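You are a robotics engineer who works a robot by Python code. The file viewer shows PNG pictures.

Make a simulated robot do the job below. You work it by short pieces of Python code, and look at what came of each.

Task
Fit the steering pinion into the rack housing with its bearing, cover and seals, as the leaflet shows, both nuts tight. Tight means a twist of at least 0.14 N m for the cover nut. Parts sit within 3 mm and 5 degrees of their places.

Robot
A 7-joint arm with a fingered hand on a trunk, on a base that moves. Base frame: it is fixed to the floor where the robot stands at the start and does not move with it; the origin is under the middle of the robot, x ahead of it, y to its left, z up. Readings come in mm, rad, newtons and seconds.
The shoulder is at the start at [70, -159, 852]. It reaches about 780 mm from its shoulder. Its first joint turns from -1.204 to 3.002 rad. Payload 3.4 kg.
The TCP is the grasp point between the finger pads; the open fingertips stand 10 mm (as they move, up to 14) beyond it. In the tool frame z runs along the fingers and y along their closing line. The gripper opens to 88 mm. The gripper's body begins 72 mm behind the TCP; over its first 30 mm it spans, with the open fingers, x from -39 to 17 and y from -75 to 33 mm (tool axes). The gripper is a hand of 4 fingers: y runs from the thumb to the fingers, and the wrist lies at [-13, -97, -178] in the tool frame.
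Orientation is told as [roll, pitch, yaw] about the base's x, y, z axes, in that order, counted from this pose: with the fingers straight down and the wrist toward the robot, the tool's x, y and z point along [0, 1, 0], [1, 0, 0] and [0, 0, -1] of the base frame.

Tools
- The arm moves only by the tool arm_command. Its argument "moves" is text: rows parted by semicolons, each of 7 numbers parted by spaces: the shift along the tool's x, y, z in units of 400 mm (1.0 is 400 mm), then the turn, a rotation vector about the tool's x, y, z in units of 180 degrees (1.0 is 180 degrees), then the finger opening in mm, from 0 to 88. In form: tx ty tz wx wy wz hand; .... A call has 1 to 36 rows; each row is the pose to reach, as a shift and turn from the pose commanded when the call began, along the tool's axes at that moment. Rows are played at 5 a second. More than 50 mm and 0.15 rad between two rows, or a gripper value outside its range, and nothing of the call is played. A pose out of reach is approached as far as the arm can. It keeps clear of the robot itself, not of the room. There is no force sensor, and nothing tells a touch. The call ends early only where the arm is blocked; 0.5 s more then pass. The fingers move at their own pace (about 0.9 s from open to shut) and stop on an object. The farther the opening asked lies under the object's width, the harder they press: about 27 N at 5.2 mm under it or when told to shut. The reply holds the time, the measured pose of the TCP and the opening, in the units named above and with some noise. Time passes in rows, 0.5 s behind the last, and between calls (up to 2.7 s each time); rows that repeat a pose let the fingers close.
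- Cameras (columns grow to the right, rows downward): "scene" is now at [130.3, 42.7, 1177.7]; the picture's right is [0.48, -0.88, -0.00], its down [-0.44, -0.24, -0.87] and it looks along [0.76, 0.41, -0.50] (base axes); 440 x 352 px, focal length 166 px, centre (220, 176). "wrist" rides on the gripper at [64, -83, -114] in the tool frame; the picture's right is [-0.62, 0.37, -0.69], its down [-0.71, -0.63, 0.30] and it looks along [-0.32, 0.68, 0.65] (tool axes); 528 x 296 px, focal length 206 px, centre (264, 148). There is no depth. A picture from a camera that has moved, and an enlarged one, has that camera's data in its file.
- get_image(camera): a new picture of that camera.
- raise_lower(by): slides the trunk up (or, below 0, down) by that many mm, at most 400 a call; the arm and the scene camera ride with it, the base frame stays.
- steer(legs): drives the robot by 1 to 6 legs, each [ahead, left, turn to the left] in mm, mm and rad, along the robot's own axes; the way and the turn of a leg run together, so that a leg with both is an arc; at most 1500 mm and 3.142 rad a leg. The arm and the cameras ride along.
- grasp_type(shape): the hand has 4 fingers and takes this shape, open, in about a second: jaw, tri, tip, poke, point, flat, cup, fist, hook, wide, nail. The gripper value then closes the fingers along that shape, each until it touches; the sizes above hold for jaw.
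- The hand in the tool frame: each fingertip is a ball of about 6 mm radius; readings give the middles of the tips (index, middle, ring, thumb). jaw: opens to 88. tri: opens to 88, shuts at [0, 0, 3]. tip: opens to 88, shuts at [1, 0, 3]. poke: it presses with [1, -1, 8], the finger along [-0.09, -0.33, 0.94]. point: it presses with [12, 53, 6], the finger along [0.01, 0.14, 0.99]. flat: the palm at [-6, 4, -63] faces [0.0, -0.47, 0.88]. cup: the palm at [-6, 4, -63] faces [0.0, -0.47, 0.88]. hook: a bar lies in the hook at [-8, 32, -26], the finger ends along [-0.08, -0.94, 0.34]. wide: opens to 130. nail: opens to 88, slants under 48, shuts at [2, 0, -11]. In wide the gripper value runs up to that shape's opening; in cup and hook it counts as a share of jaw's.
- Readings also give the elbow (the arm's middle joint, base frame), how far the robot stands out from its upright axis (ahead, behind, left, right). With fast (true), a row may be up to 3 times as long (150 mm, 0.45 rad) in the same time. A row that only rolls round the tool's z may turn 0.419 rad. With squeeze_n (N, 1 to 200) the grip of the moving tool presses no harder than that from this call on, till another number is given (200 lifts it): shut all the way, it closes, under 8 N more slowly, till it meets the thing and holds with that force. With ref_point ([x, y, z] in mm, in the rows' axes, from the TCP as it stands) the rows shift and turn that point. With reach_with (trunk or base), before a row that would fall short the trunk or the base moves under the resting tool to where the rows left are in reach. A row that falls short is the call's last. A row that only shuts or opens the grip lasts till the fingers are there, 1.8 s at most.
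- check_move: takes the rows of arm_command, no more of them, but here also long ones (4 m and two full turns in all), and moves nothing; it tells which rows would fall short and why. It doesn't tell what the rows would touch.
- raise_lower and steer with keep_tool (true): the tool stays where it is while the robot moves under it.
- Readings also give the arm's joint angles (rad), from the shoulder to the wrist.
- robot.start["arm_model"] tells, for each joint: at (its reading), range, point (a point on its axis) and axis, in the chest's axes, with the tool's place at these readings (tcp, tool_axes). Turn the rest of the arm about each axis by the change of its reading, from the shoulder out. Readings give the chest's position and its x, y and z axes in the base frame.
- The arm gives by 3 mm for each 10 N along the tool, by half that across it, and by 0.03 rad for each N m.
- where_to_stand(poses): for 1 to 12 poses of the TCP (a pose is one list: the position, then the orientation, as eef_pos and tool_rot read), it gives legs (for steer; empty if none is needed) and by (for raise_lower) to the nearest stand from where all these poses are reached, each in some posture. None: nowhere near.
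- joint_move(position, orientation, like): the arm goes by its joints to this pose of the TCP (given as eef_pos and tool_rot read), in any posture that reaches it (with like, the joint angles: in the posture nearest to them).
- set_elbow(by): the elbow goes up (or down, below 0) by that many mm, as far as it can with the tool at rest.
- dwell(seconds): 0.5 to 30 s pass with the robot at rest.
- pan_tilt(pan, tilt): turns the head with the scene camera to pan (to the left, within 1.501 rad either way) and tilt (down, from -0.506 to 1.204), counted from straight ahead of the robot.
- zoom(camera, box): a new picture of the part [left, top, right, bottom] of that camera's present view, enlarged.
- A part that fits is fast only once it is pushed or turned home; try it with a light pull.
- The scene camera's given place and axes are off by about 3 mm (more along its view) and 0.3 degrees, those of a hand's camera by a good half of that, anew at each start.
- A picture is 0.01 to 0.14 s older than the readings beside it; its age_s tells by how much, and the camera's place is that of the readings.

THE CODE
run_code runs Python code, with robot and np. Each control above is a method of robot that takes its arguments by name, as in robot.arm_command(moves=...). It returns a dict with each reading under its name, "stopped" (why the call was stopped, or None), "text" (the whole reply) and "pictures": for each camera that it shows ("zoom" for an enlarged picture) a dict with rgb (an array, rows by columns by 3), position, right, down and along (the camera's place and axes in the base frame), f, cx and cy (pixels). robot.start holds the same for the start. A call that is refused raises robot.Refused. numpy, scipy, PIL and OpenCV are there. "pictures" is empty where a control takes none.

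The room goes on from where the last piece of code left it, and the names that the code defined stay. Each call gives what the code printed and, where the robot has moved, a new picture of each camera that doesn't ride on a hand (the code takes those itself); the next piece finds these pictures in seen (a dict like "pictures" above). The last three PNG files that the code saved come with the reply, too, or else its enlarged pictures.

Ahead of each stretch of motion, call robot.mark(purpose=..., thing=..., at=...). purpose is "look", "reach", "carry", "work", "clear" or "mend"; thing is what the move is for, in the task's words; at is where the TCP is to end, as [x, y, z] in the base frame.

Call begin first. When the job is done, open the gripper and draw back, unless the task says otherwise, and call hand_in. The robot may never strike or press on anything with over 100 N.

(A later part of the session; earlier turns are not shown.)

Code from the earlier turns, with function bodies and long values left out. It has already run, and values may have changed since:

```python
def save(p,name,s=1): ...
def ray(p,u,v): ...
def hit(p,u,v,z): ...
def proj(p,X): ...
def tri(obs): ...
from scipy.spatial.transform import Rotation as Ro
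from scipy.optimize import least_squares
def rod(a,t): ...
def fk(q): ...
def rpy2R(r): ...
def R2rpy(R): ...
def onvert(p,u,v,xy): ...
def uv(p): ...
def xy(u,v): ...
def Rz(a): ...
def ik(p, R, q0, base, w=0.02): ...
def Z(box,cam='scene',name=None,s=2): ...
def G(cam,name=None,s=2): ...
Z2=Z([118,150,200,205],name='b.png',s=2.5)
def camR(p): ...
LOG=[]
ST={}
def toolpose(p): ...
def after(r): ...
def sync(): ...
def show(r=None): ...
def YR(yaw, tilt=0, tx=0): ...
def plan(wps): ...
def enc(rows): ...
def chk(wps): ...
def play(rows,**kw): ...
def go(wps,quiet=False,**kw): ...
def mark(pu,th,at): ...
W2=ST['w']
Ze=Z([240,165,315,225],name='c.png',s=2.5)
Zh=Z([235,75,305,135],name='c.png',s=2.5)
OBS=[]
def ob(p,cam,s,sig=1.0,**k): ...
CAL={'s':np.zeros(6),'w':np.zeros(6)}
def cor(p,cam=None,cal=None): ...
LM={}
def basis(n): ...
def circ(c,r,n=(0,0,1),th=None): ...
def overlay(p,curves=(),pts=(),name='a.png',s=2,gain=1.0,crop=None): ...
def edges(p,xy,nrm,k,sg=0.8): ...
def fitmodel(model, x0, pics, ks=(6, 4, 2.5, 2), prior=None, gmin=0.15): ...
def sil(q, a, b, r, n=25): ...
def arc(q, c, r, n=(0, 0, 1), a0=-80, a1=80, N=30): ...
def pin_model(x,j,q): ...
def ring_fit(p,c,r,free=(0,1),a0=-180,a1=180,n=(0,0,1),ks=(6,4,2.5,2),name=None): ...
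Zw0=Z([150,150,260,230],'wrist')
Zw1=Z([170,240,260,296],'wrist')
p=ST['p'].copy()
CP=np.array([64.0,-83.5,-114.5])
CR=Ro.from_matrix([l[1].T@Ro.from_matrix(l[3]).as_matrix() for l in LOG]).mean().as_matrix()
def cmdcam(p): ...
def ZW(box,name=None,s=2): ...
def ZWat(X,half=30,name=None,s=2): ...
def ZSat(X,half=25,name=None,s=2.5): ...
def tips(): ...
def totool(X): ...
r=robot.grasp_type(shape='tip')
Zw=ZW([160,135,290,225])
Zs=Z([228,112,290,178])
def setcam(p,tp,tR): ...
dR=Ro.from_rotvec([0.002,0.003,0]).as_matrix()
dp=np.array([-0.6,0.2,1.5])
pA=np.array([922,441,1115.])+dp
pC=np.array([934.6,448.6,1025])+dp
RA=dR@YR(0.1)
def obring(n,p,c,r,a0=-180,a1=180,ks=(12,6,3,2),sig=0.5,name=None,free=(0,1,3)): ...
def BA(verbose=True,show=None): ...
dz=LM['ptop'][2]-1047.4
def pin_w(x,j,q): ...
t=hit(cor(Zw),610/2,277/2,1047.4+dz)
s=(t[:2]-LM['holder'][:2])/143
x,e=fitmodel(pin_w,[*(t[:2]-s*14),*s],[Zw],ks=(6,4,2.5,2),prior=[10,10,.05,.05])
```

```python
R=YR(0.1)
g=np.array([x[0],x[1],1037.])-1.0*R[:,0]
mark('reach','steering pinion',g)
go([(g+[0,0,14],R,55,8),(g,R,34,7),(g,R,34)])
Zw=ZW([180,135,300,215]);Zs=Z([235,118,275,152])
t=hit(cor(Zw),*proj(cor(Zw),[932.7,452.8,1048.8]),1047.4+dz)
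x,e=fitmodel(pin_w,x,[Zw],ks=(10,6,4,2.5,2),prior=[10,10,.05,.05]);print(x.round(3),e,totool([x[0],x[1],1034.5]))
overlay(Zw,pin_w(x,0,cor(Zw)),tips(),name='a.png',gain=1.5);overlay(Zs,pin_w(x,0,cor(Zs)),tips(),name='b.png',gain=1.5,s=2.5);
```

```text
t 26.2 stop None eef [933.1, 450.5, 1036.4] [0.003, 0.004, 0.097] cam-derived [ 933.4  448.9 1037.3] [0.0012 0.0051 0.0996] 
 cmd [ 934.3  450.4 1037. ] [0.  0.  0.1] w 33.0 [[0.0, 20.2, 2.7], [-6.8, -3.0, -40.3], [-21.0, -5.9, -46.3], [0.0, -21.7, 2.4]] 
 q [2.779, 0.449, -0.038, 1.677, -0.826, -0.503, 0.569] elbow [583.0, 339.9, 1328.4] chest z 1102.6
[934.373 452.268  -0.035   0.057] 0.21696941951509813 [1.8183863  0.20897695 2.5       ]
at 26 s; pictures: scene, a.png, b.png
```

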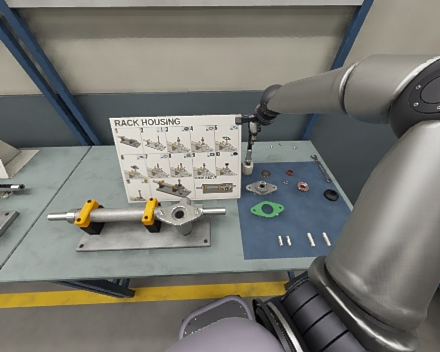

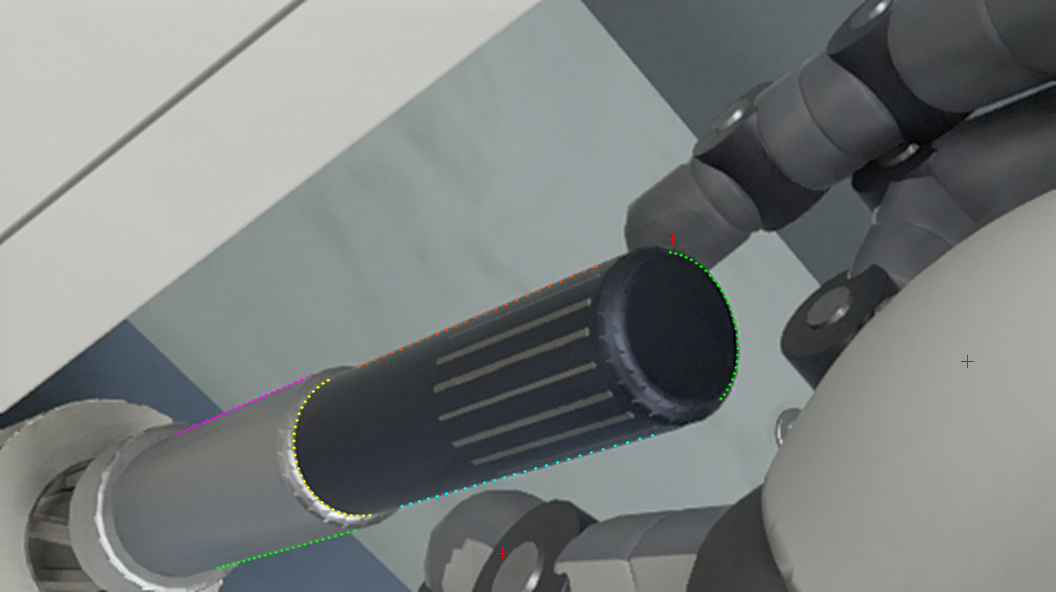

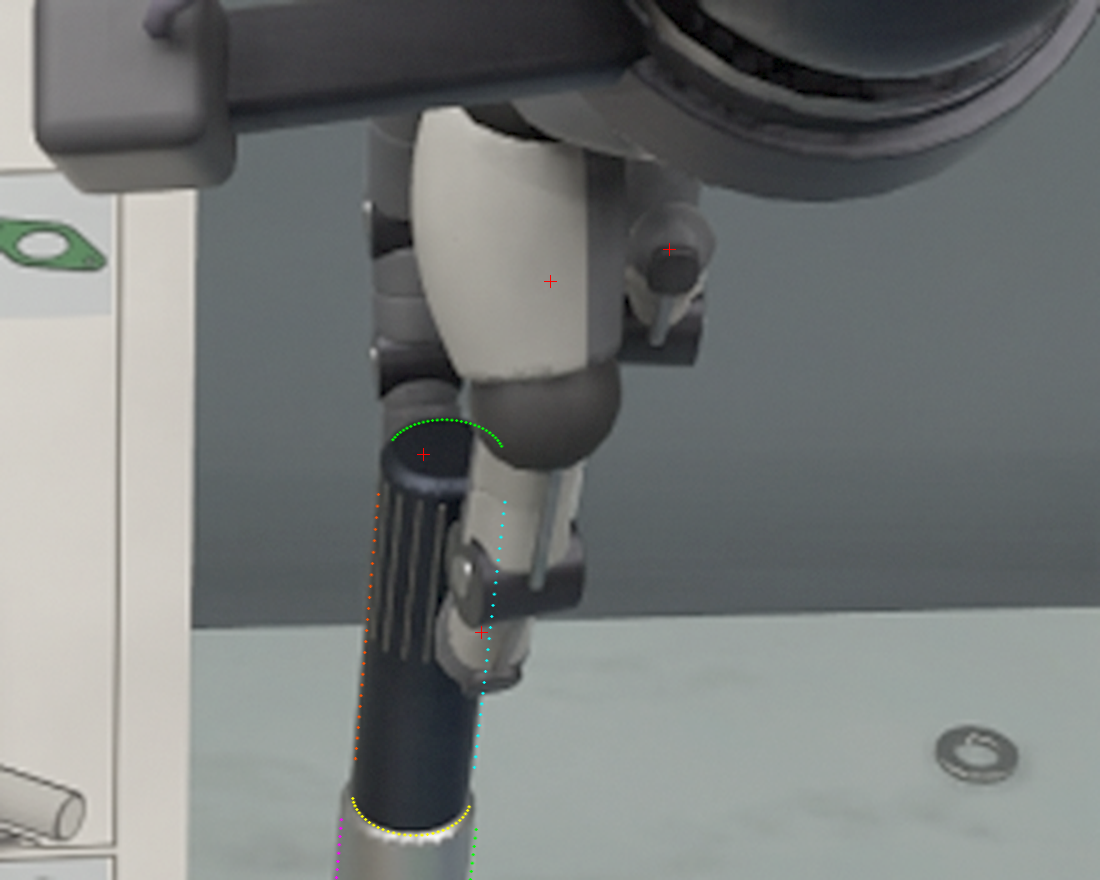

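```python
g=ST['p']+1.2*ST['R'][:,0]
go([(g,None,34),(g,None,34),(g,None,0)],squeeze_n=16)
Zw=ZW([180,135,300,215],'a.png')
t1=ST['r']['fingertips']
if ST['r']['gripper_width']>11:
    mark('carry','steering pinion',[650,666,1085])
    h=np.array([936.5,444.7,1062])
    go([(h,None,0,7)])
Zw=ZW([150,135,300,225],'b.png');Zs=Z([228,112,290,178],name='c.png',s=2.5)
```

```text
t 28.3 stop None eef [935.3, 450.8, 1036.7] [0.003, 0.004, 0.097] cam-derived [ 935.2  451.3 1035.8] [0.0013 0.003  0.0986] 
 cmd [ 934.2  451.6 1037. ] [0.  0.  0.1] w 16.5 [[0.6, 11.9, 2.4], [-6.8, -3.0, -42.6], [-20.9, -6.1, -48.8], [0.4, -12.4, 2.0]] 
 q [2.775, 0.445, -0.037, 1.676, -0.826, -0.501, 0.571] elbow [582.0, 336.5, 1325.7] chest z 1102.6
t 30.3 stop None eef [934.5, 445.9, 1061.9] [0.002, 0.0, 0.097] cam-derived [ 934.   445.5 1060.2] [ 0.0015 -0.0015  0.0991] 
 cmd [ 936.5  444.7 1062. ] [0.  0.  0.1] w 13.8 [[0.6, 11.9, 2.4], [-6.9, -1.2, -48.8], [-19.7, -3.2, -54.7], [1.9, -12.7, 2.1]] 
 q [2.822, 0.478, -0.014, 1.648, -0.829, -0.579, 0.539] elbow [574.7, 326.3, 1328.8] chest z 1101.9
at 30 s; pictures: scene, a.png, b.png, c.png
```

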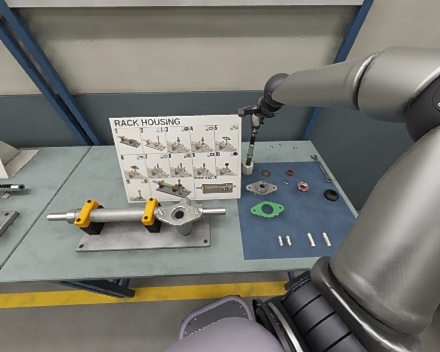

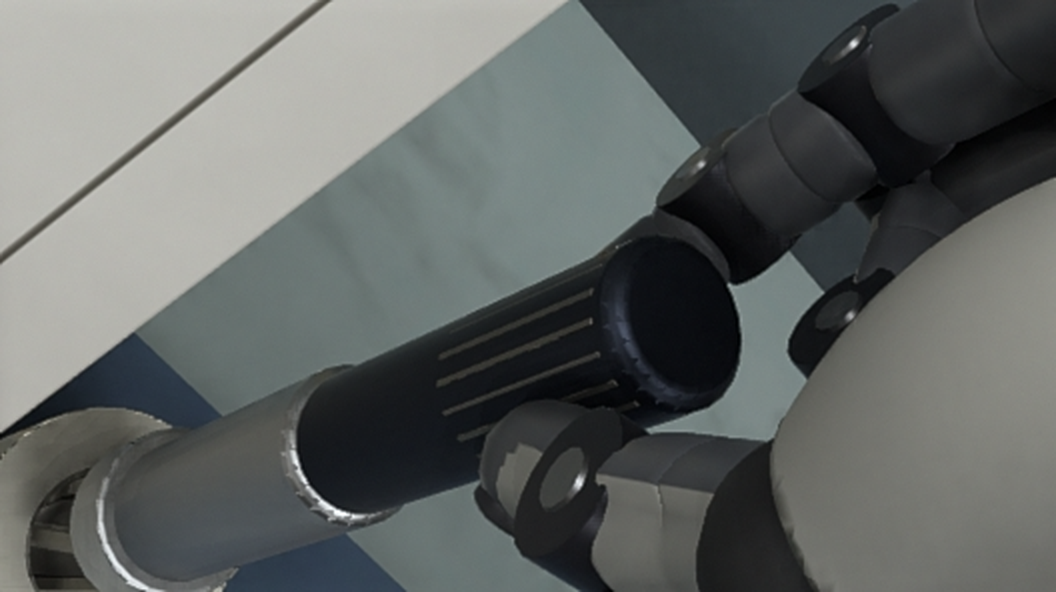

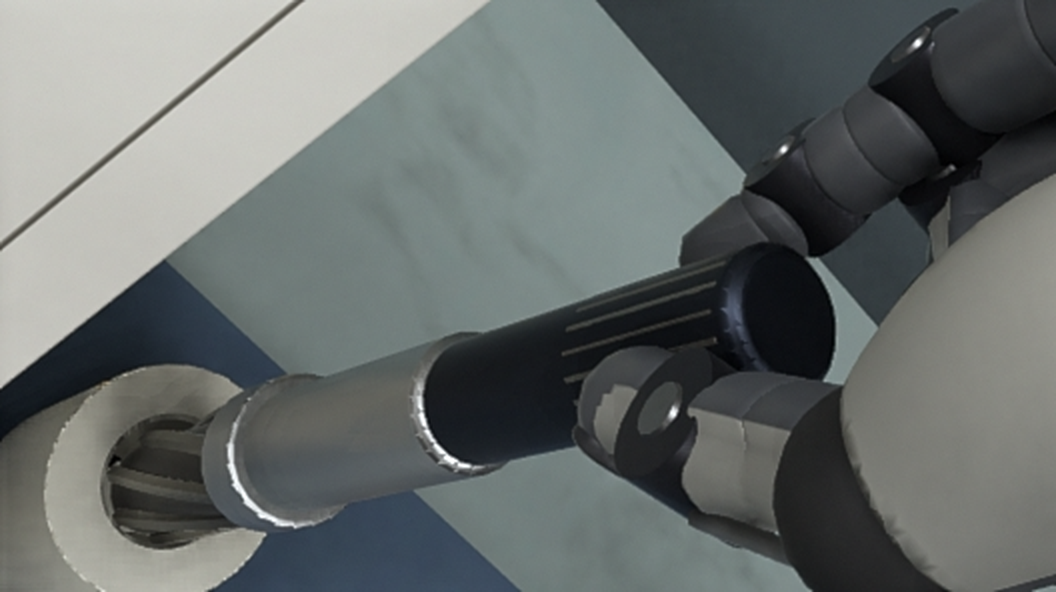

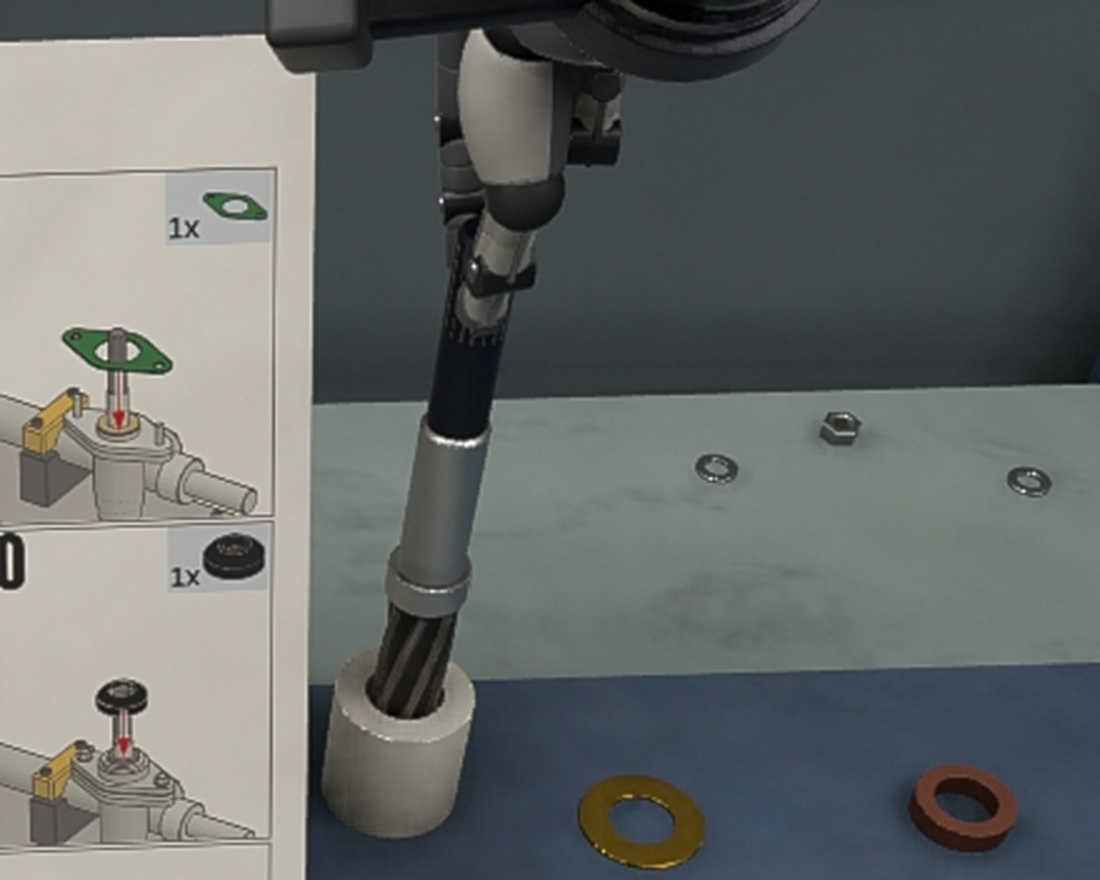

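```python
def pin_t(x,j,q,R=None,p=None):
    # shaft in the tool frame: x,y at tool z=2.4; slopes; z of its top
    R=q['tR'];p=q['tp']
    A=lambda d:p+R@np.array([x[0]+x[2]*(x[4]+d-2.4),x[1]+x[3]*(x[4]+d-2.4),x[4]+d]);n=R@-np.array([x[2],x[3],1])
    return sil(q,A(68),A(108),10)+sil(q,A(38),A(56),8.6)+[arc(q,A(61.9),8.6,n)]+[arc(q,A(0.2),7.9,n,110,250)]
t=totool(hit(cor(Zw),780/2,316/2,1073.8));print(t)
xt,e=fitmodel(pin_t,[t[0],t[1],0,0,t[2]],[Zw],ks=(12,8,5,3,2),prior=[10,10,.05,.05,1.5]);print(xt.round(3),e)
overlay(Zw,pin_t(xt,0,cor(Zw)),tips(),name='a.png',gain=1.5);overlay(Zs,pin_t(xt,0,dict(cor(Zs),tR=Zw['tR'],tp=Zw['tp'])),tips(),name='b.png',gain=1.5,s=2.5);
r=robot.dwell(seconds=1.0);after(r);show(r)
Zw_=ZW([150,135,300,225])
x2,e=fitmodel(pin_t,xt,[Zw_],ks=(5,3,2),prior=[10,10,.05,.05,1.5]);print(x2.round(3),e)
```

```text
[ -0.85916618  -0.11656642 -11.8       ]
[ -1.462   0.142  -0.007   0.017 -12.217] 0.2190725411190182
t 31.3 stop None eef [934.6, 445.9, 1062.0] [0.002, 0.0, 0.097] cam-derived [ 934.1  445.6 1060.2] [ 0.0014 -0.0016  0.0993] 
 cmd [ 936.5  444.7 1062. ] [0.  0.  0.1] w 13.7 [[0.6, 11.9, 2.4], [-6.9, -1.2, -48.8], [-19.7, -3.2, -54.7], [1.0, -12.1, 1.9]] 
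 q [2.822, 0.478, -0.014, 1.648, -0.829, -0.579, 0.539] elbow [574.7, 326.3, 1328.8] chest z 1101.9
[ -1.451  -0.041  -0.008   0.019 -12.42 ] 0.18455029910421797
at 31 s; pictures: scene, a.png, b.png
```

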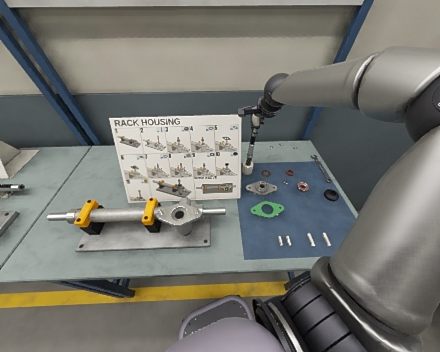

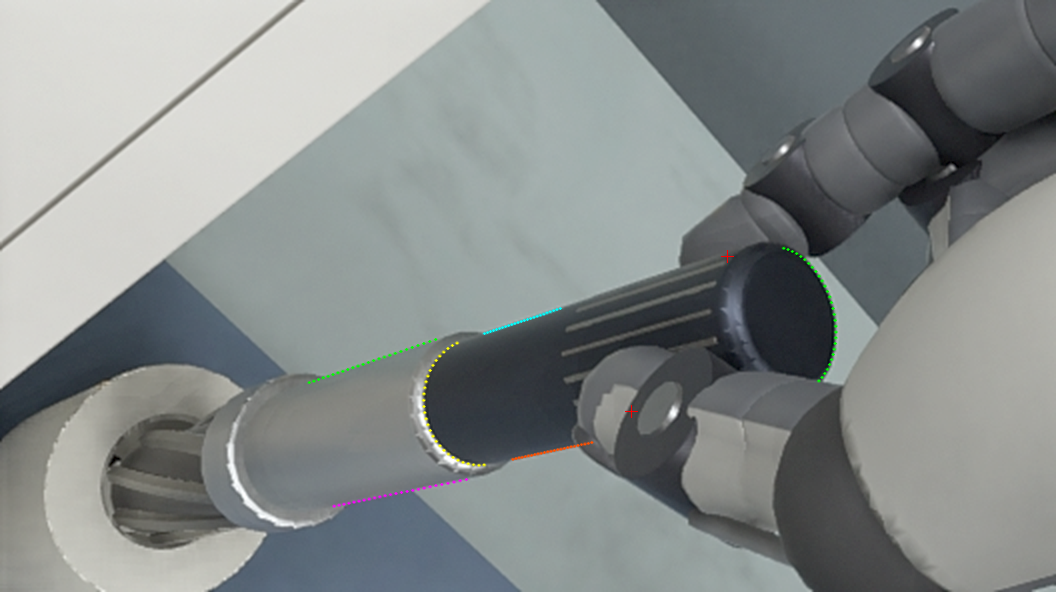

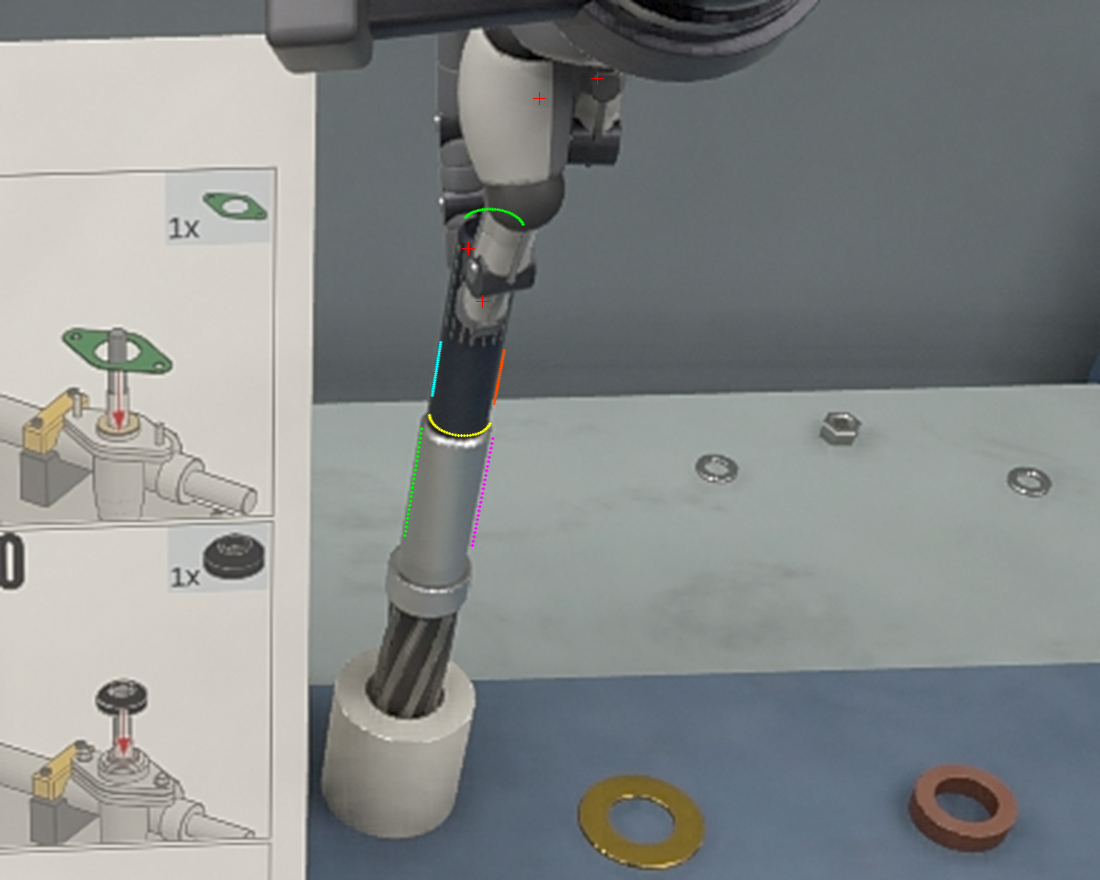

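```python
B=np.array([650.5,667.3,991.6])
for yaw in (0.5,0.8,1.1):
    wp=[([936.5,444.7,1100],None,0,15),([900,445,1150],YR(0.15),0,25),([800,500,1200],YR(0.15+0.4*(yaw-0.15)),0,30),([690,630,1210],YR(yaw),0,30),([B[0],B[1],1200],YR(yaw),0,20),([B[0],B[1],1100],YR(yaw),0,40)]
    print(yaw);chk(wp)
def base():
    r=ST['r'];c=r['chest position'];a=r['chest axes'][0];return (c[0],c[1],np.arctan2(a[1],a[0]),c[2])
for yaw in (0.5,0.8,1.1):
  for z in (1200,1090):
    q,e1,e2,P=ik([B[0],B[1],z],YR(yaw),np.array(ST['r']['joint angles']),base());print(yaw,z,q.round(2),round(e1,1),P[3].round(),P[5].round())
```

```text
0.5
23 every row is in reach
fingertips at the last pose, as now bent (base frame): [[658.0, 674.0, 1095.0], [651.0, 662.0, 1147.0], [656.0, 648.0, 1153.0], [638.0, 663.0, 1096.0]]
0.8
23 every row is in reach
fingertips at the last pose, as now bent (base frame): [[656.0, 677.0, 1095.0], [653.0, 663.0, 1147.0], [661.0, 651.0, 1153.0], [640.0, 660.0, 1096.0]]
1.1
23 every row is in reach
fingertips at the last pose, as now bent (base frame): [[653.0, 678.0, 1095.0], [655.0, 664.0, 1147.0], [666.0, 655.0, 1153.0], [643.0, 658.0, 1096.0]]
0.5 1200 [ 2.97  0.51  1.05  1.94 -0.96 -1.22  1.06] 0.0 [ 528.  321. 1352.] [ 571.  610. 1378.]
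0.5 1090 [ 2.97  0.46  0.88  2.25 -1.14 -0.9   1.32] 0.0 [ 528.  333. 1356.] [ 572.  610. 1268.]
0.8 1200 [ 2.97  0.58  1.    1.95 -0.86 -1.09  0.71] 0.0 [ 534.  303. 1343.] [ 592.  589. 1378.]
0.8 1090 [ 2.97  0.55  0.82  2.27 -1.07 -0.75  0.94] 0.0 [ 536.  311. 1345.] [ 592.  589. 1268.]
1.1 1200 [ 2.97  0.62  0.94  1.93 -0.67 -1.    0.29] 0.0 [ 538.  295. 1337.] [ 618.  575. 1378.]
1.1 1090 [ 2.97  0.59  0.74  2.24 -0.84 -0.63  0.41] 0.0 [ 541.  301. 1339.] [ 618.  575. 1268.]
at 31 s; pictures: scene
```

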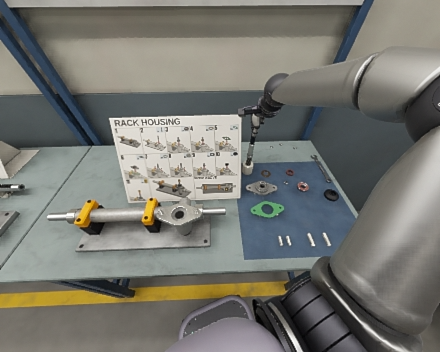

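```python
yaw=0.7
mark('carry','steering pinion',[B[0],B[1],1085])
wp=[([936.5,444.7,1095],None,0,11),([925,445,1125],YR(0.11),0,18),([880,450,1165],YR(0.18),0,28),([800,505,1200],YR(0.35),0,33),([690,630,1210],YR(0.65),0,33),([660,657,1208],YR(yaw),0,20),([B[0],B[1],1200],YR(yaw),0,8)]
go(wp)
Zw=ZW([120,135,300,255],'a.png');Zs=Z([140,150,230,240],name='b.png',s=2.5)
```

```text
t 36.9 stop None eef [649.3, 667.4, 1197.5] [-0.004, -0.001, 0.695] cam-derived [ 647.6  668.1 1197.2] [-0.0049 -0.0005  0.6938] 
 cmd [ 650.5  667.3 1200. ] [0.  0.  0.7] w 0.0 [[3.2, -6.7, -0.4], [-7.4, -2.0, -48.3], [-19.7, -3.2, -54.7], [-4.9, 4.4, -0.5]] 
 q [2.7, 0.649, 1.325, 1.958, -1.117, -1.319, 0.976] elbow [584.7, 310.0, 1319.1] chest z 1102.2
at 37 s; pictures: scene, a.png, b.png
```

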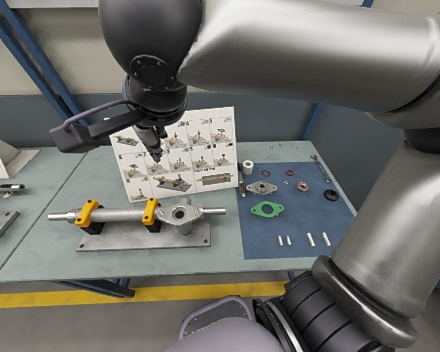

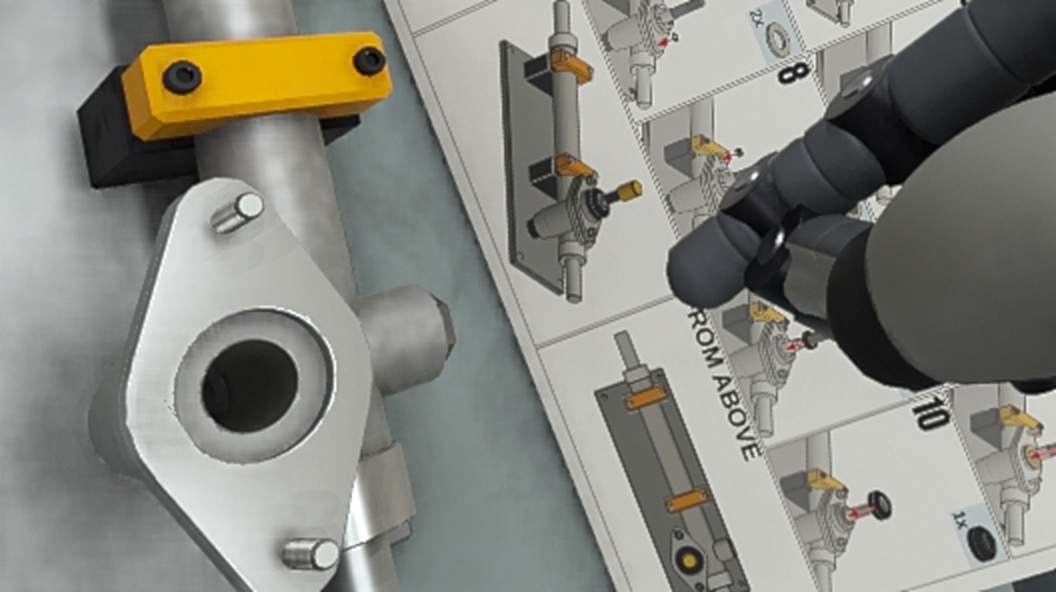

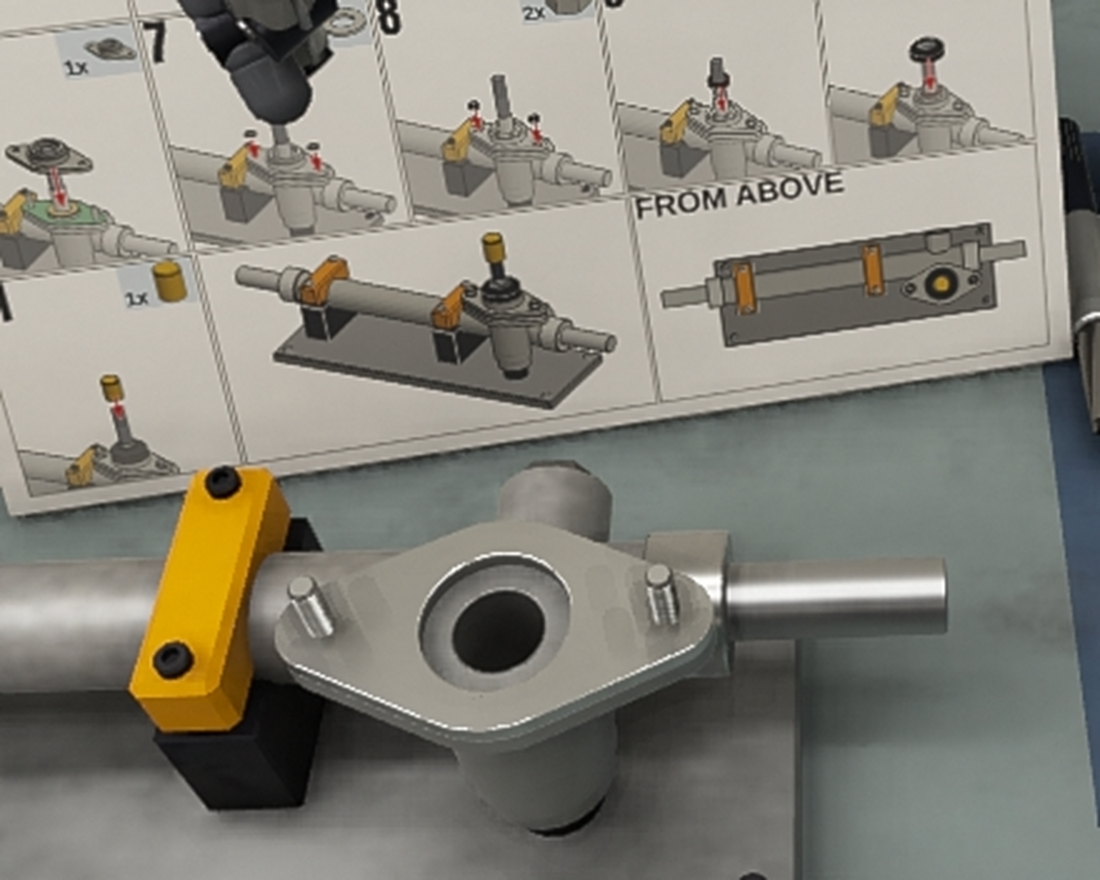

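```python
Zs=Z([222,150,290,215],name='a.png',s=2.5)
Zs1=Z([105,100,255,215],name='b.png',s=2.5)
Zw=ZW([200,180,400,296],'c.png')
Zw5=ZWat(B,28)
```

```text
at 37 s; pictures: a.png, b.png, c.png
```

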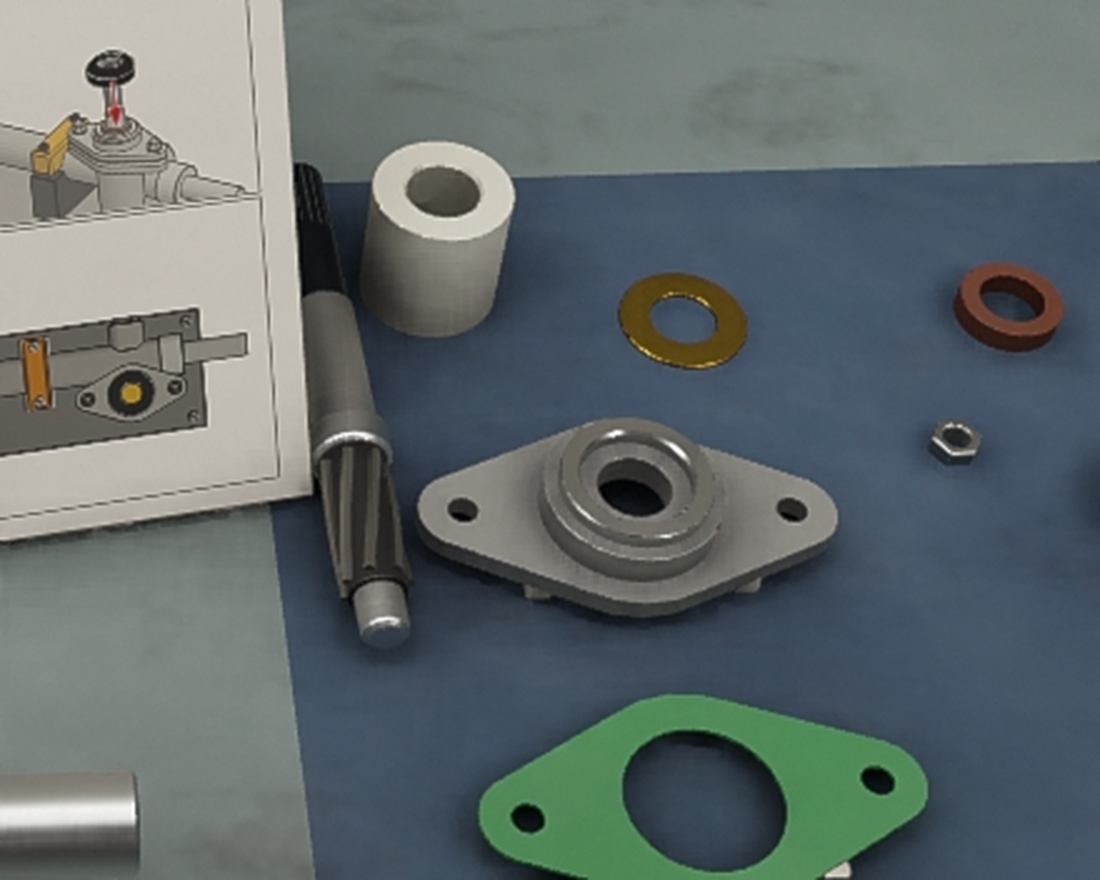

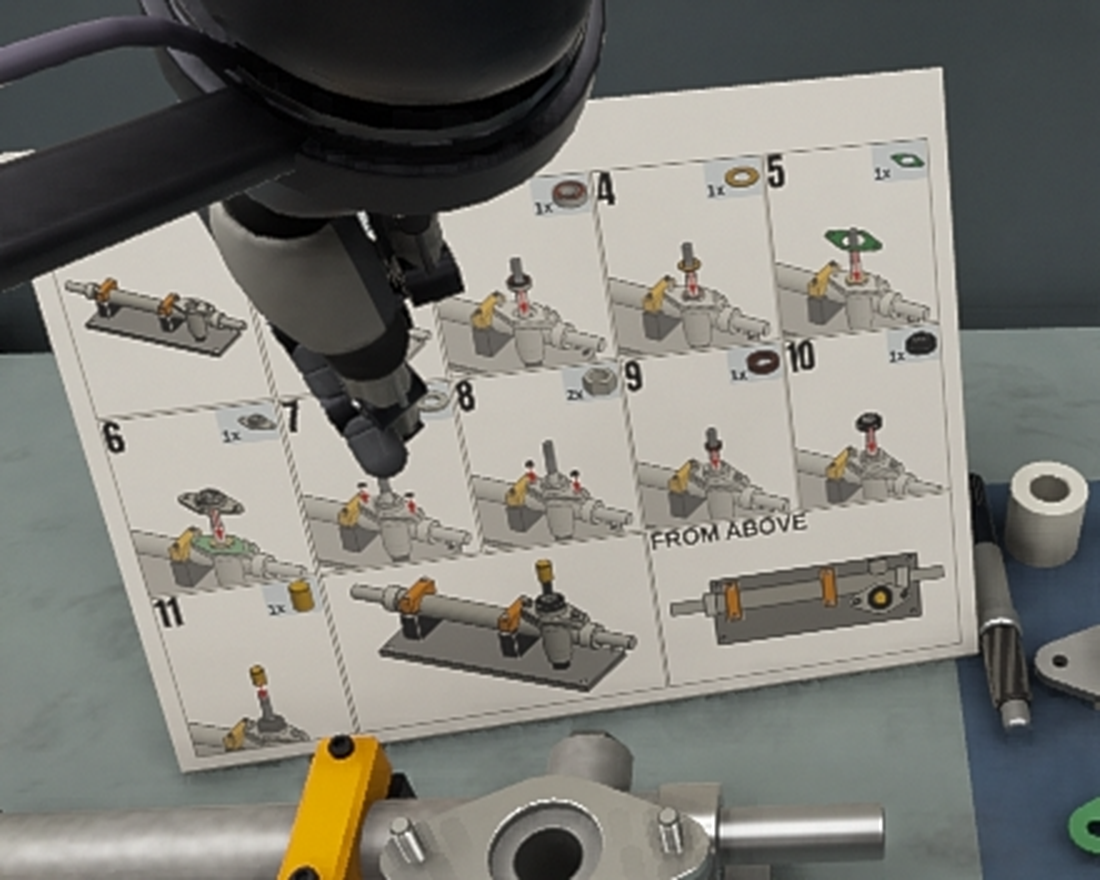

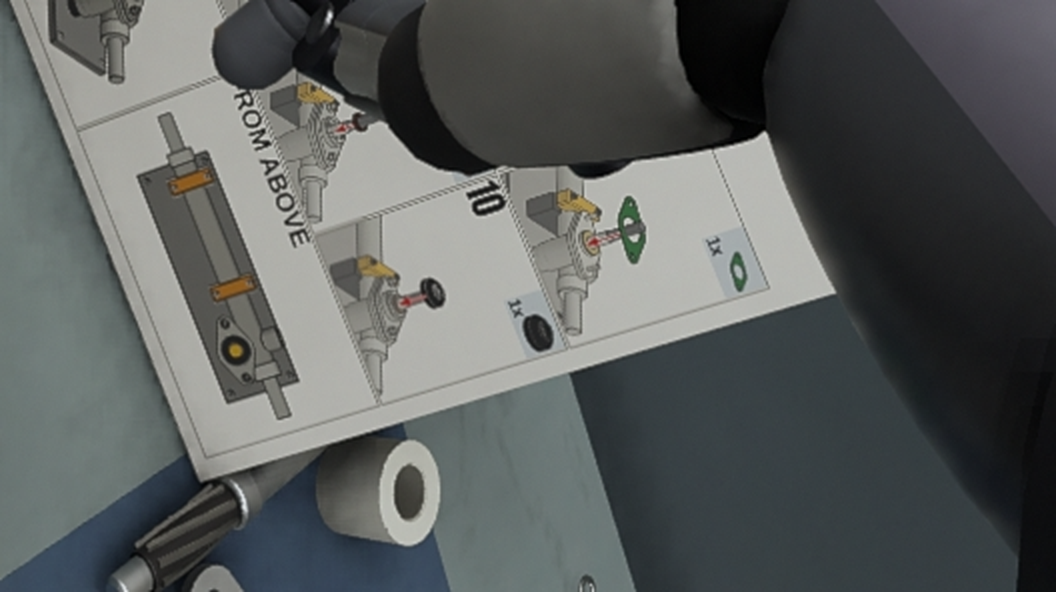

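```python
print('leaflet BR now',tri([(cor(Zs),312/2.5,494/2.5),(cor(Zw),204/2,480/2)]))
print('pilot end',tri([(cor(Zs),385/2.5,630/2.5),(cor(Zw),120/2,582/2)]))
print('collar',tri([(cor(Zs),352/2.5,462/2.5),(cor(Zw),228/2,503/2)]))
print('holder',tri([(cor(Zs),443/2.5,190/2.5),(cor(Zw),409/2,492/2)]))
print('leaflet BR before',hit(cor(Ze),6/2.5,488/2.5,861),hit(cor(W2),12/2,578/2,861))
print('leaflet BL now',hit(cor(Zs1),182/2.5,771/2.5,861),'before',hit(cor(Z2),146/2.5,781/2.5,861))
print('leaflet TR before',tri([(cor(Zh),132/2.5,580/2.5),(cor(W2),452/2,226/2)]))
Wf=cmdcam(G('wrist','c.png'))
for z in (868,872,876):
    print(z,[hit(cor(Zs),u/2.5,v/2.5,z).round(1) for u,v in [(385,630),(352,462),(325,310),(303,180)]])
Za1=Z([232,158,256,200],name='a.png',s=2.5)
Za2=ZW([215,245,290,296],'b.png')
```

```text
leaflet BR now (array([851.86800185, 486.1073386 , 858.69353242]), [0.8, 0.8])
pilot end (array([801.56360702, 467.58311218, 858.90836373]), [0.09, 0.09])
collar (array([856.95622388, 474.68421428, 867.39306234]), [0.22, 0.22])
holder (array([942.04282509, 444.24045672, 898.48722816]), [0.51, 0.51])
leaflet BR before [791.42195389 481.45188961 861.        ] [788.18606352 483.30309275 861.        ]
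leaflet BL now [760.81316331 901.70342487 861.        ] before [759.00817172 904.70699055 861.        ]
leaflet TR before (array([ 937.66637053,  493.26282559, 1125.87534559]), [0.65, 0.65])
868 [array([795.4, 468.9, 868. ]), array([856.2, 474.8, 868. ]), array([918.2, 480. , 868. ]), array([977.5, 484.5, 868. ])]
872 [array([792.7, 469.5, 872. ]), array([853. , 475.4, 872. ]), array([914.5, 480.5, 872. ]), array([973.4, 485. , 872. ])]
876 [array([789.9, 470.1, 876. ]), array([849.8, 476. , 876. ]), array([910.9, 481. , 876. ]), array([969.3, 485.5, 876. ])]
at 37 s; pictures: c.png, a.png, b.png
```

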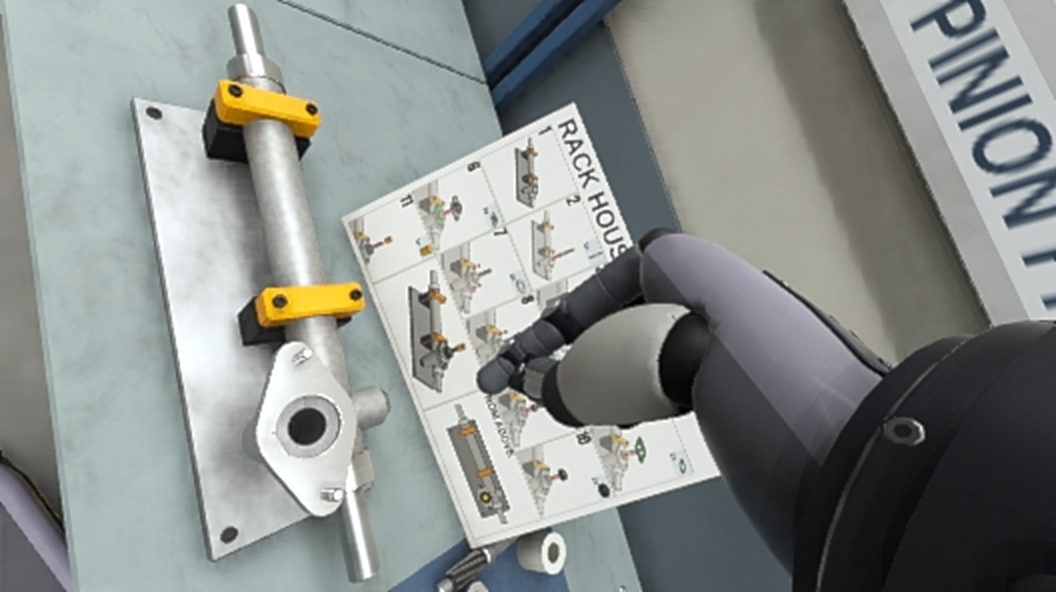

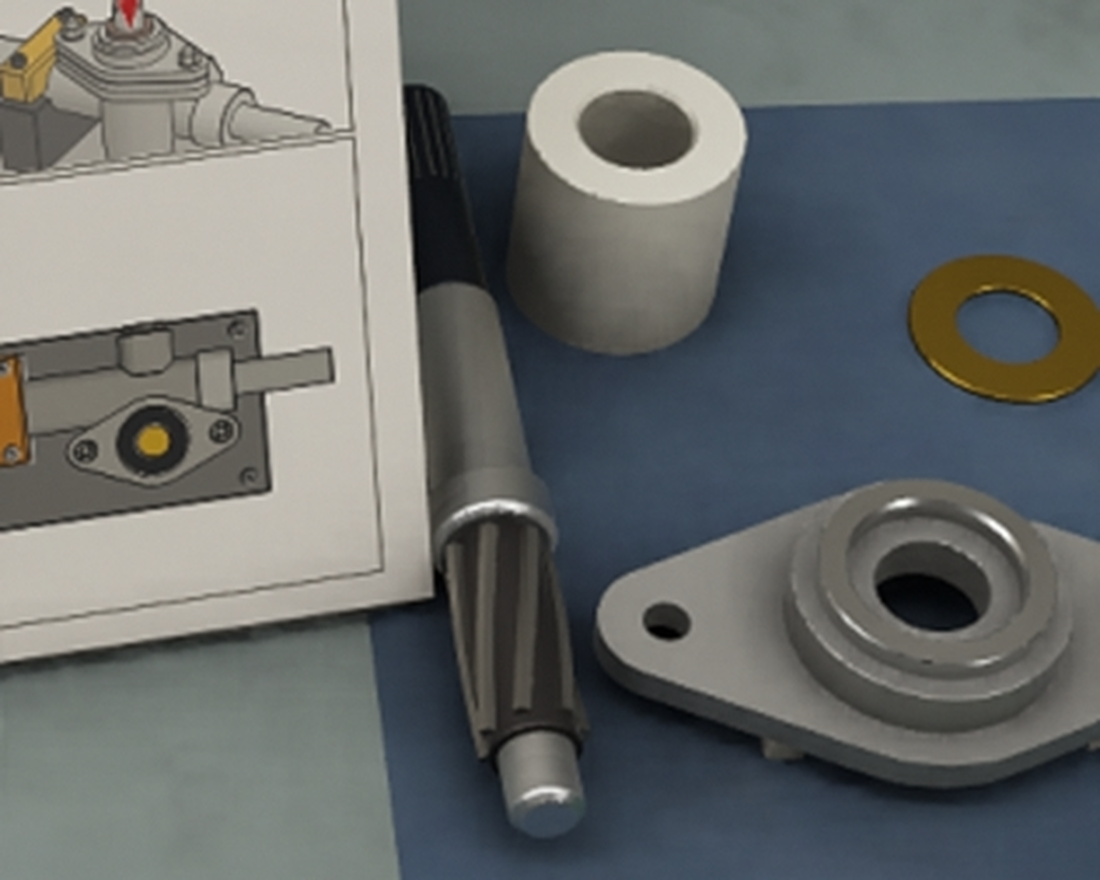

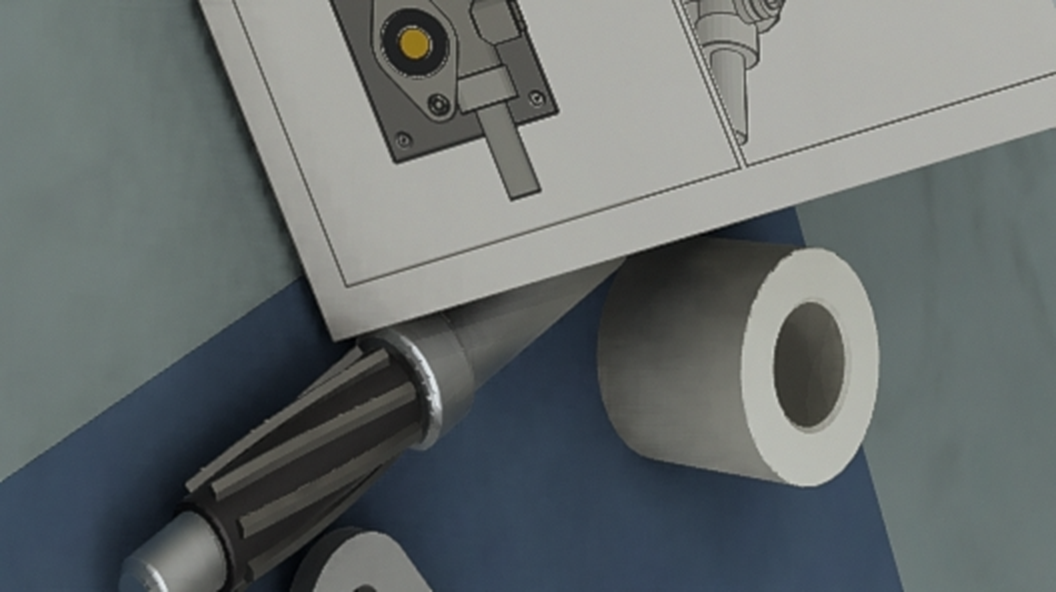

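```python
def mixcam(p):
    # pose from the two readings and the command
    r=ST['r'];tp=(np.array(r['eef_pos'])+ST['m'])/2*0.75+0.25*ST['p'];tR=Ro.from_matrix([rpy2R(r['tool_rot']),ST['mR']]).mean().as_matrix()
    return setcam(p,tp,tR)
Zr=Z([160,190,235,240],name='a.png',s=2.5)
Zwr=mixcam(Z([140,180,260,296],'wrist',name='b.png'))
Zw5=mixcam(Z([125,165,190,262],'wrist',name='c.png'))
Zw6=mixcam(Z([125,192,190,232],'wrist'))
Zw7=mixcam(Z([125,165,190,200],'wrist'))
Zw8=mixcam(Z([135,228,200,263],'wrist'))
Zt2=Z([155,195,207,235])
```

```text
at 37 s; pictures: a.png, b.png, c.png
```

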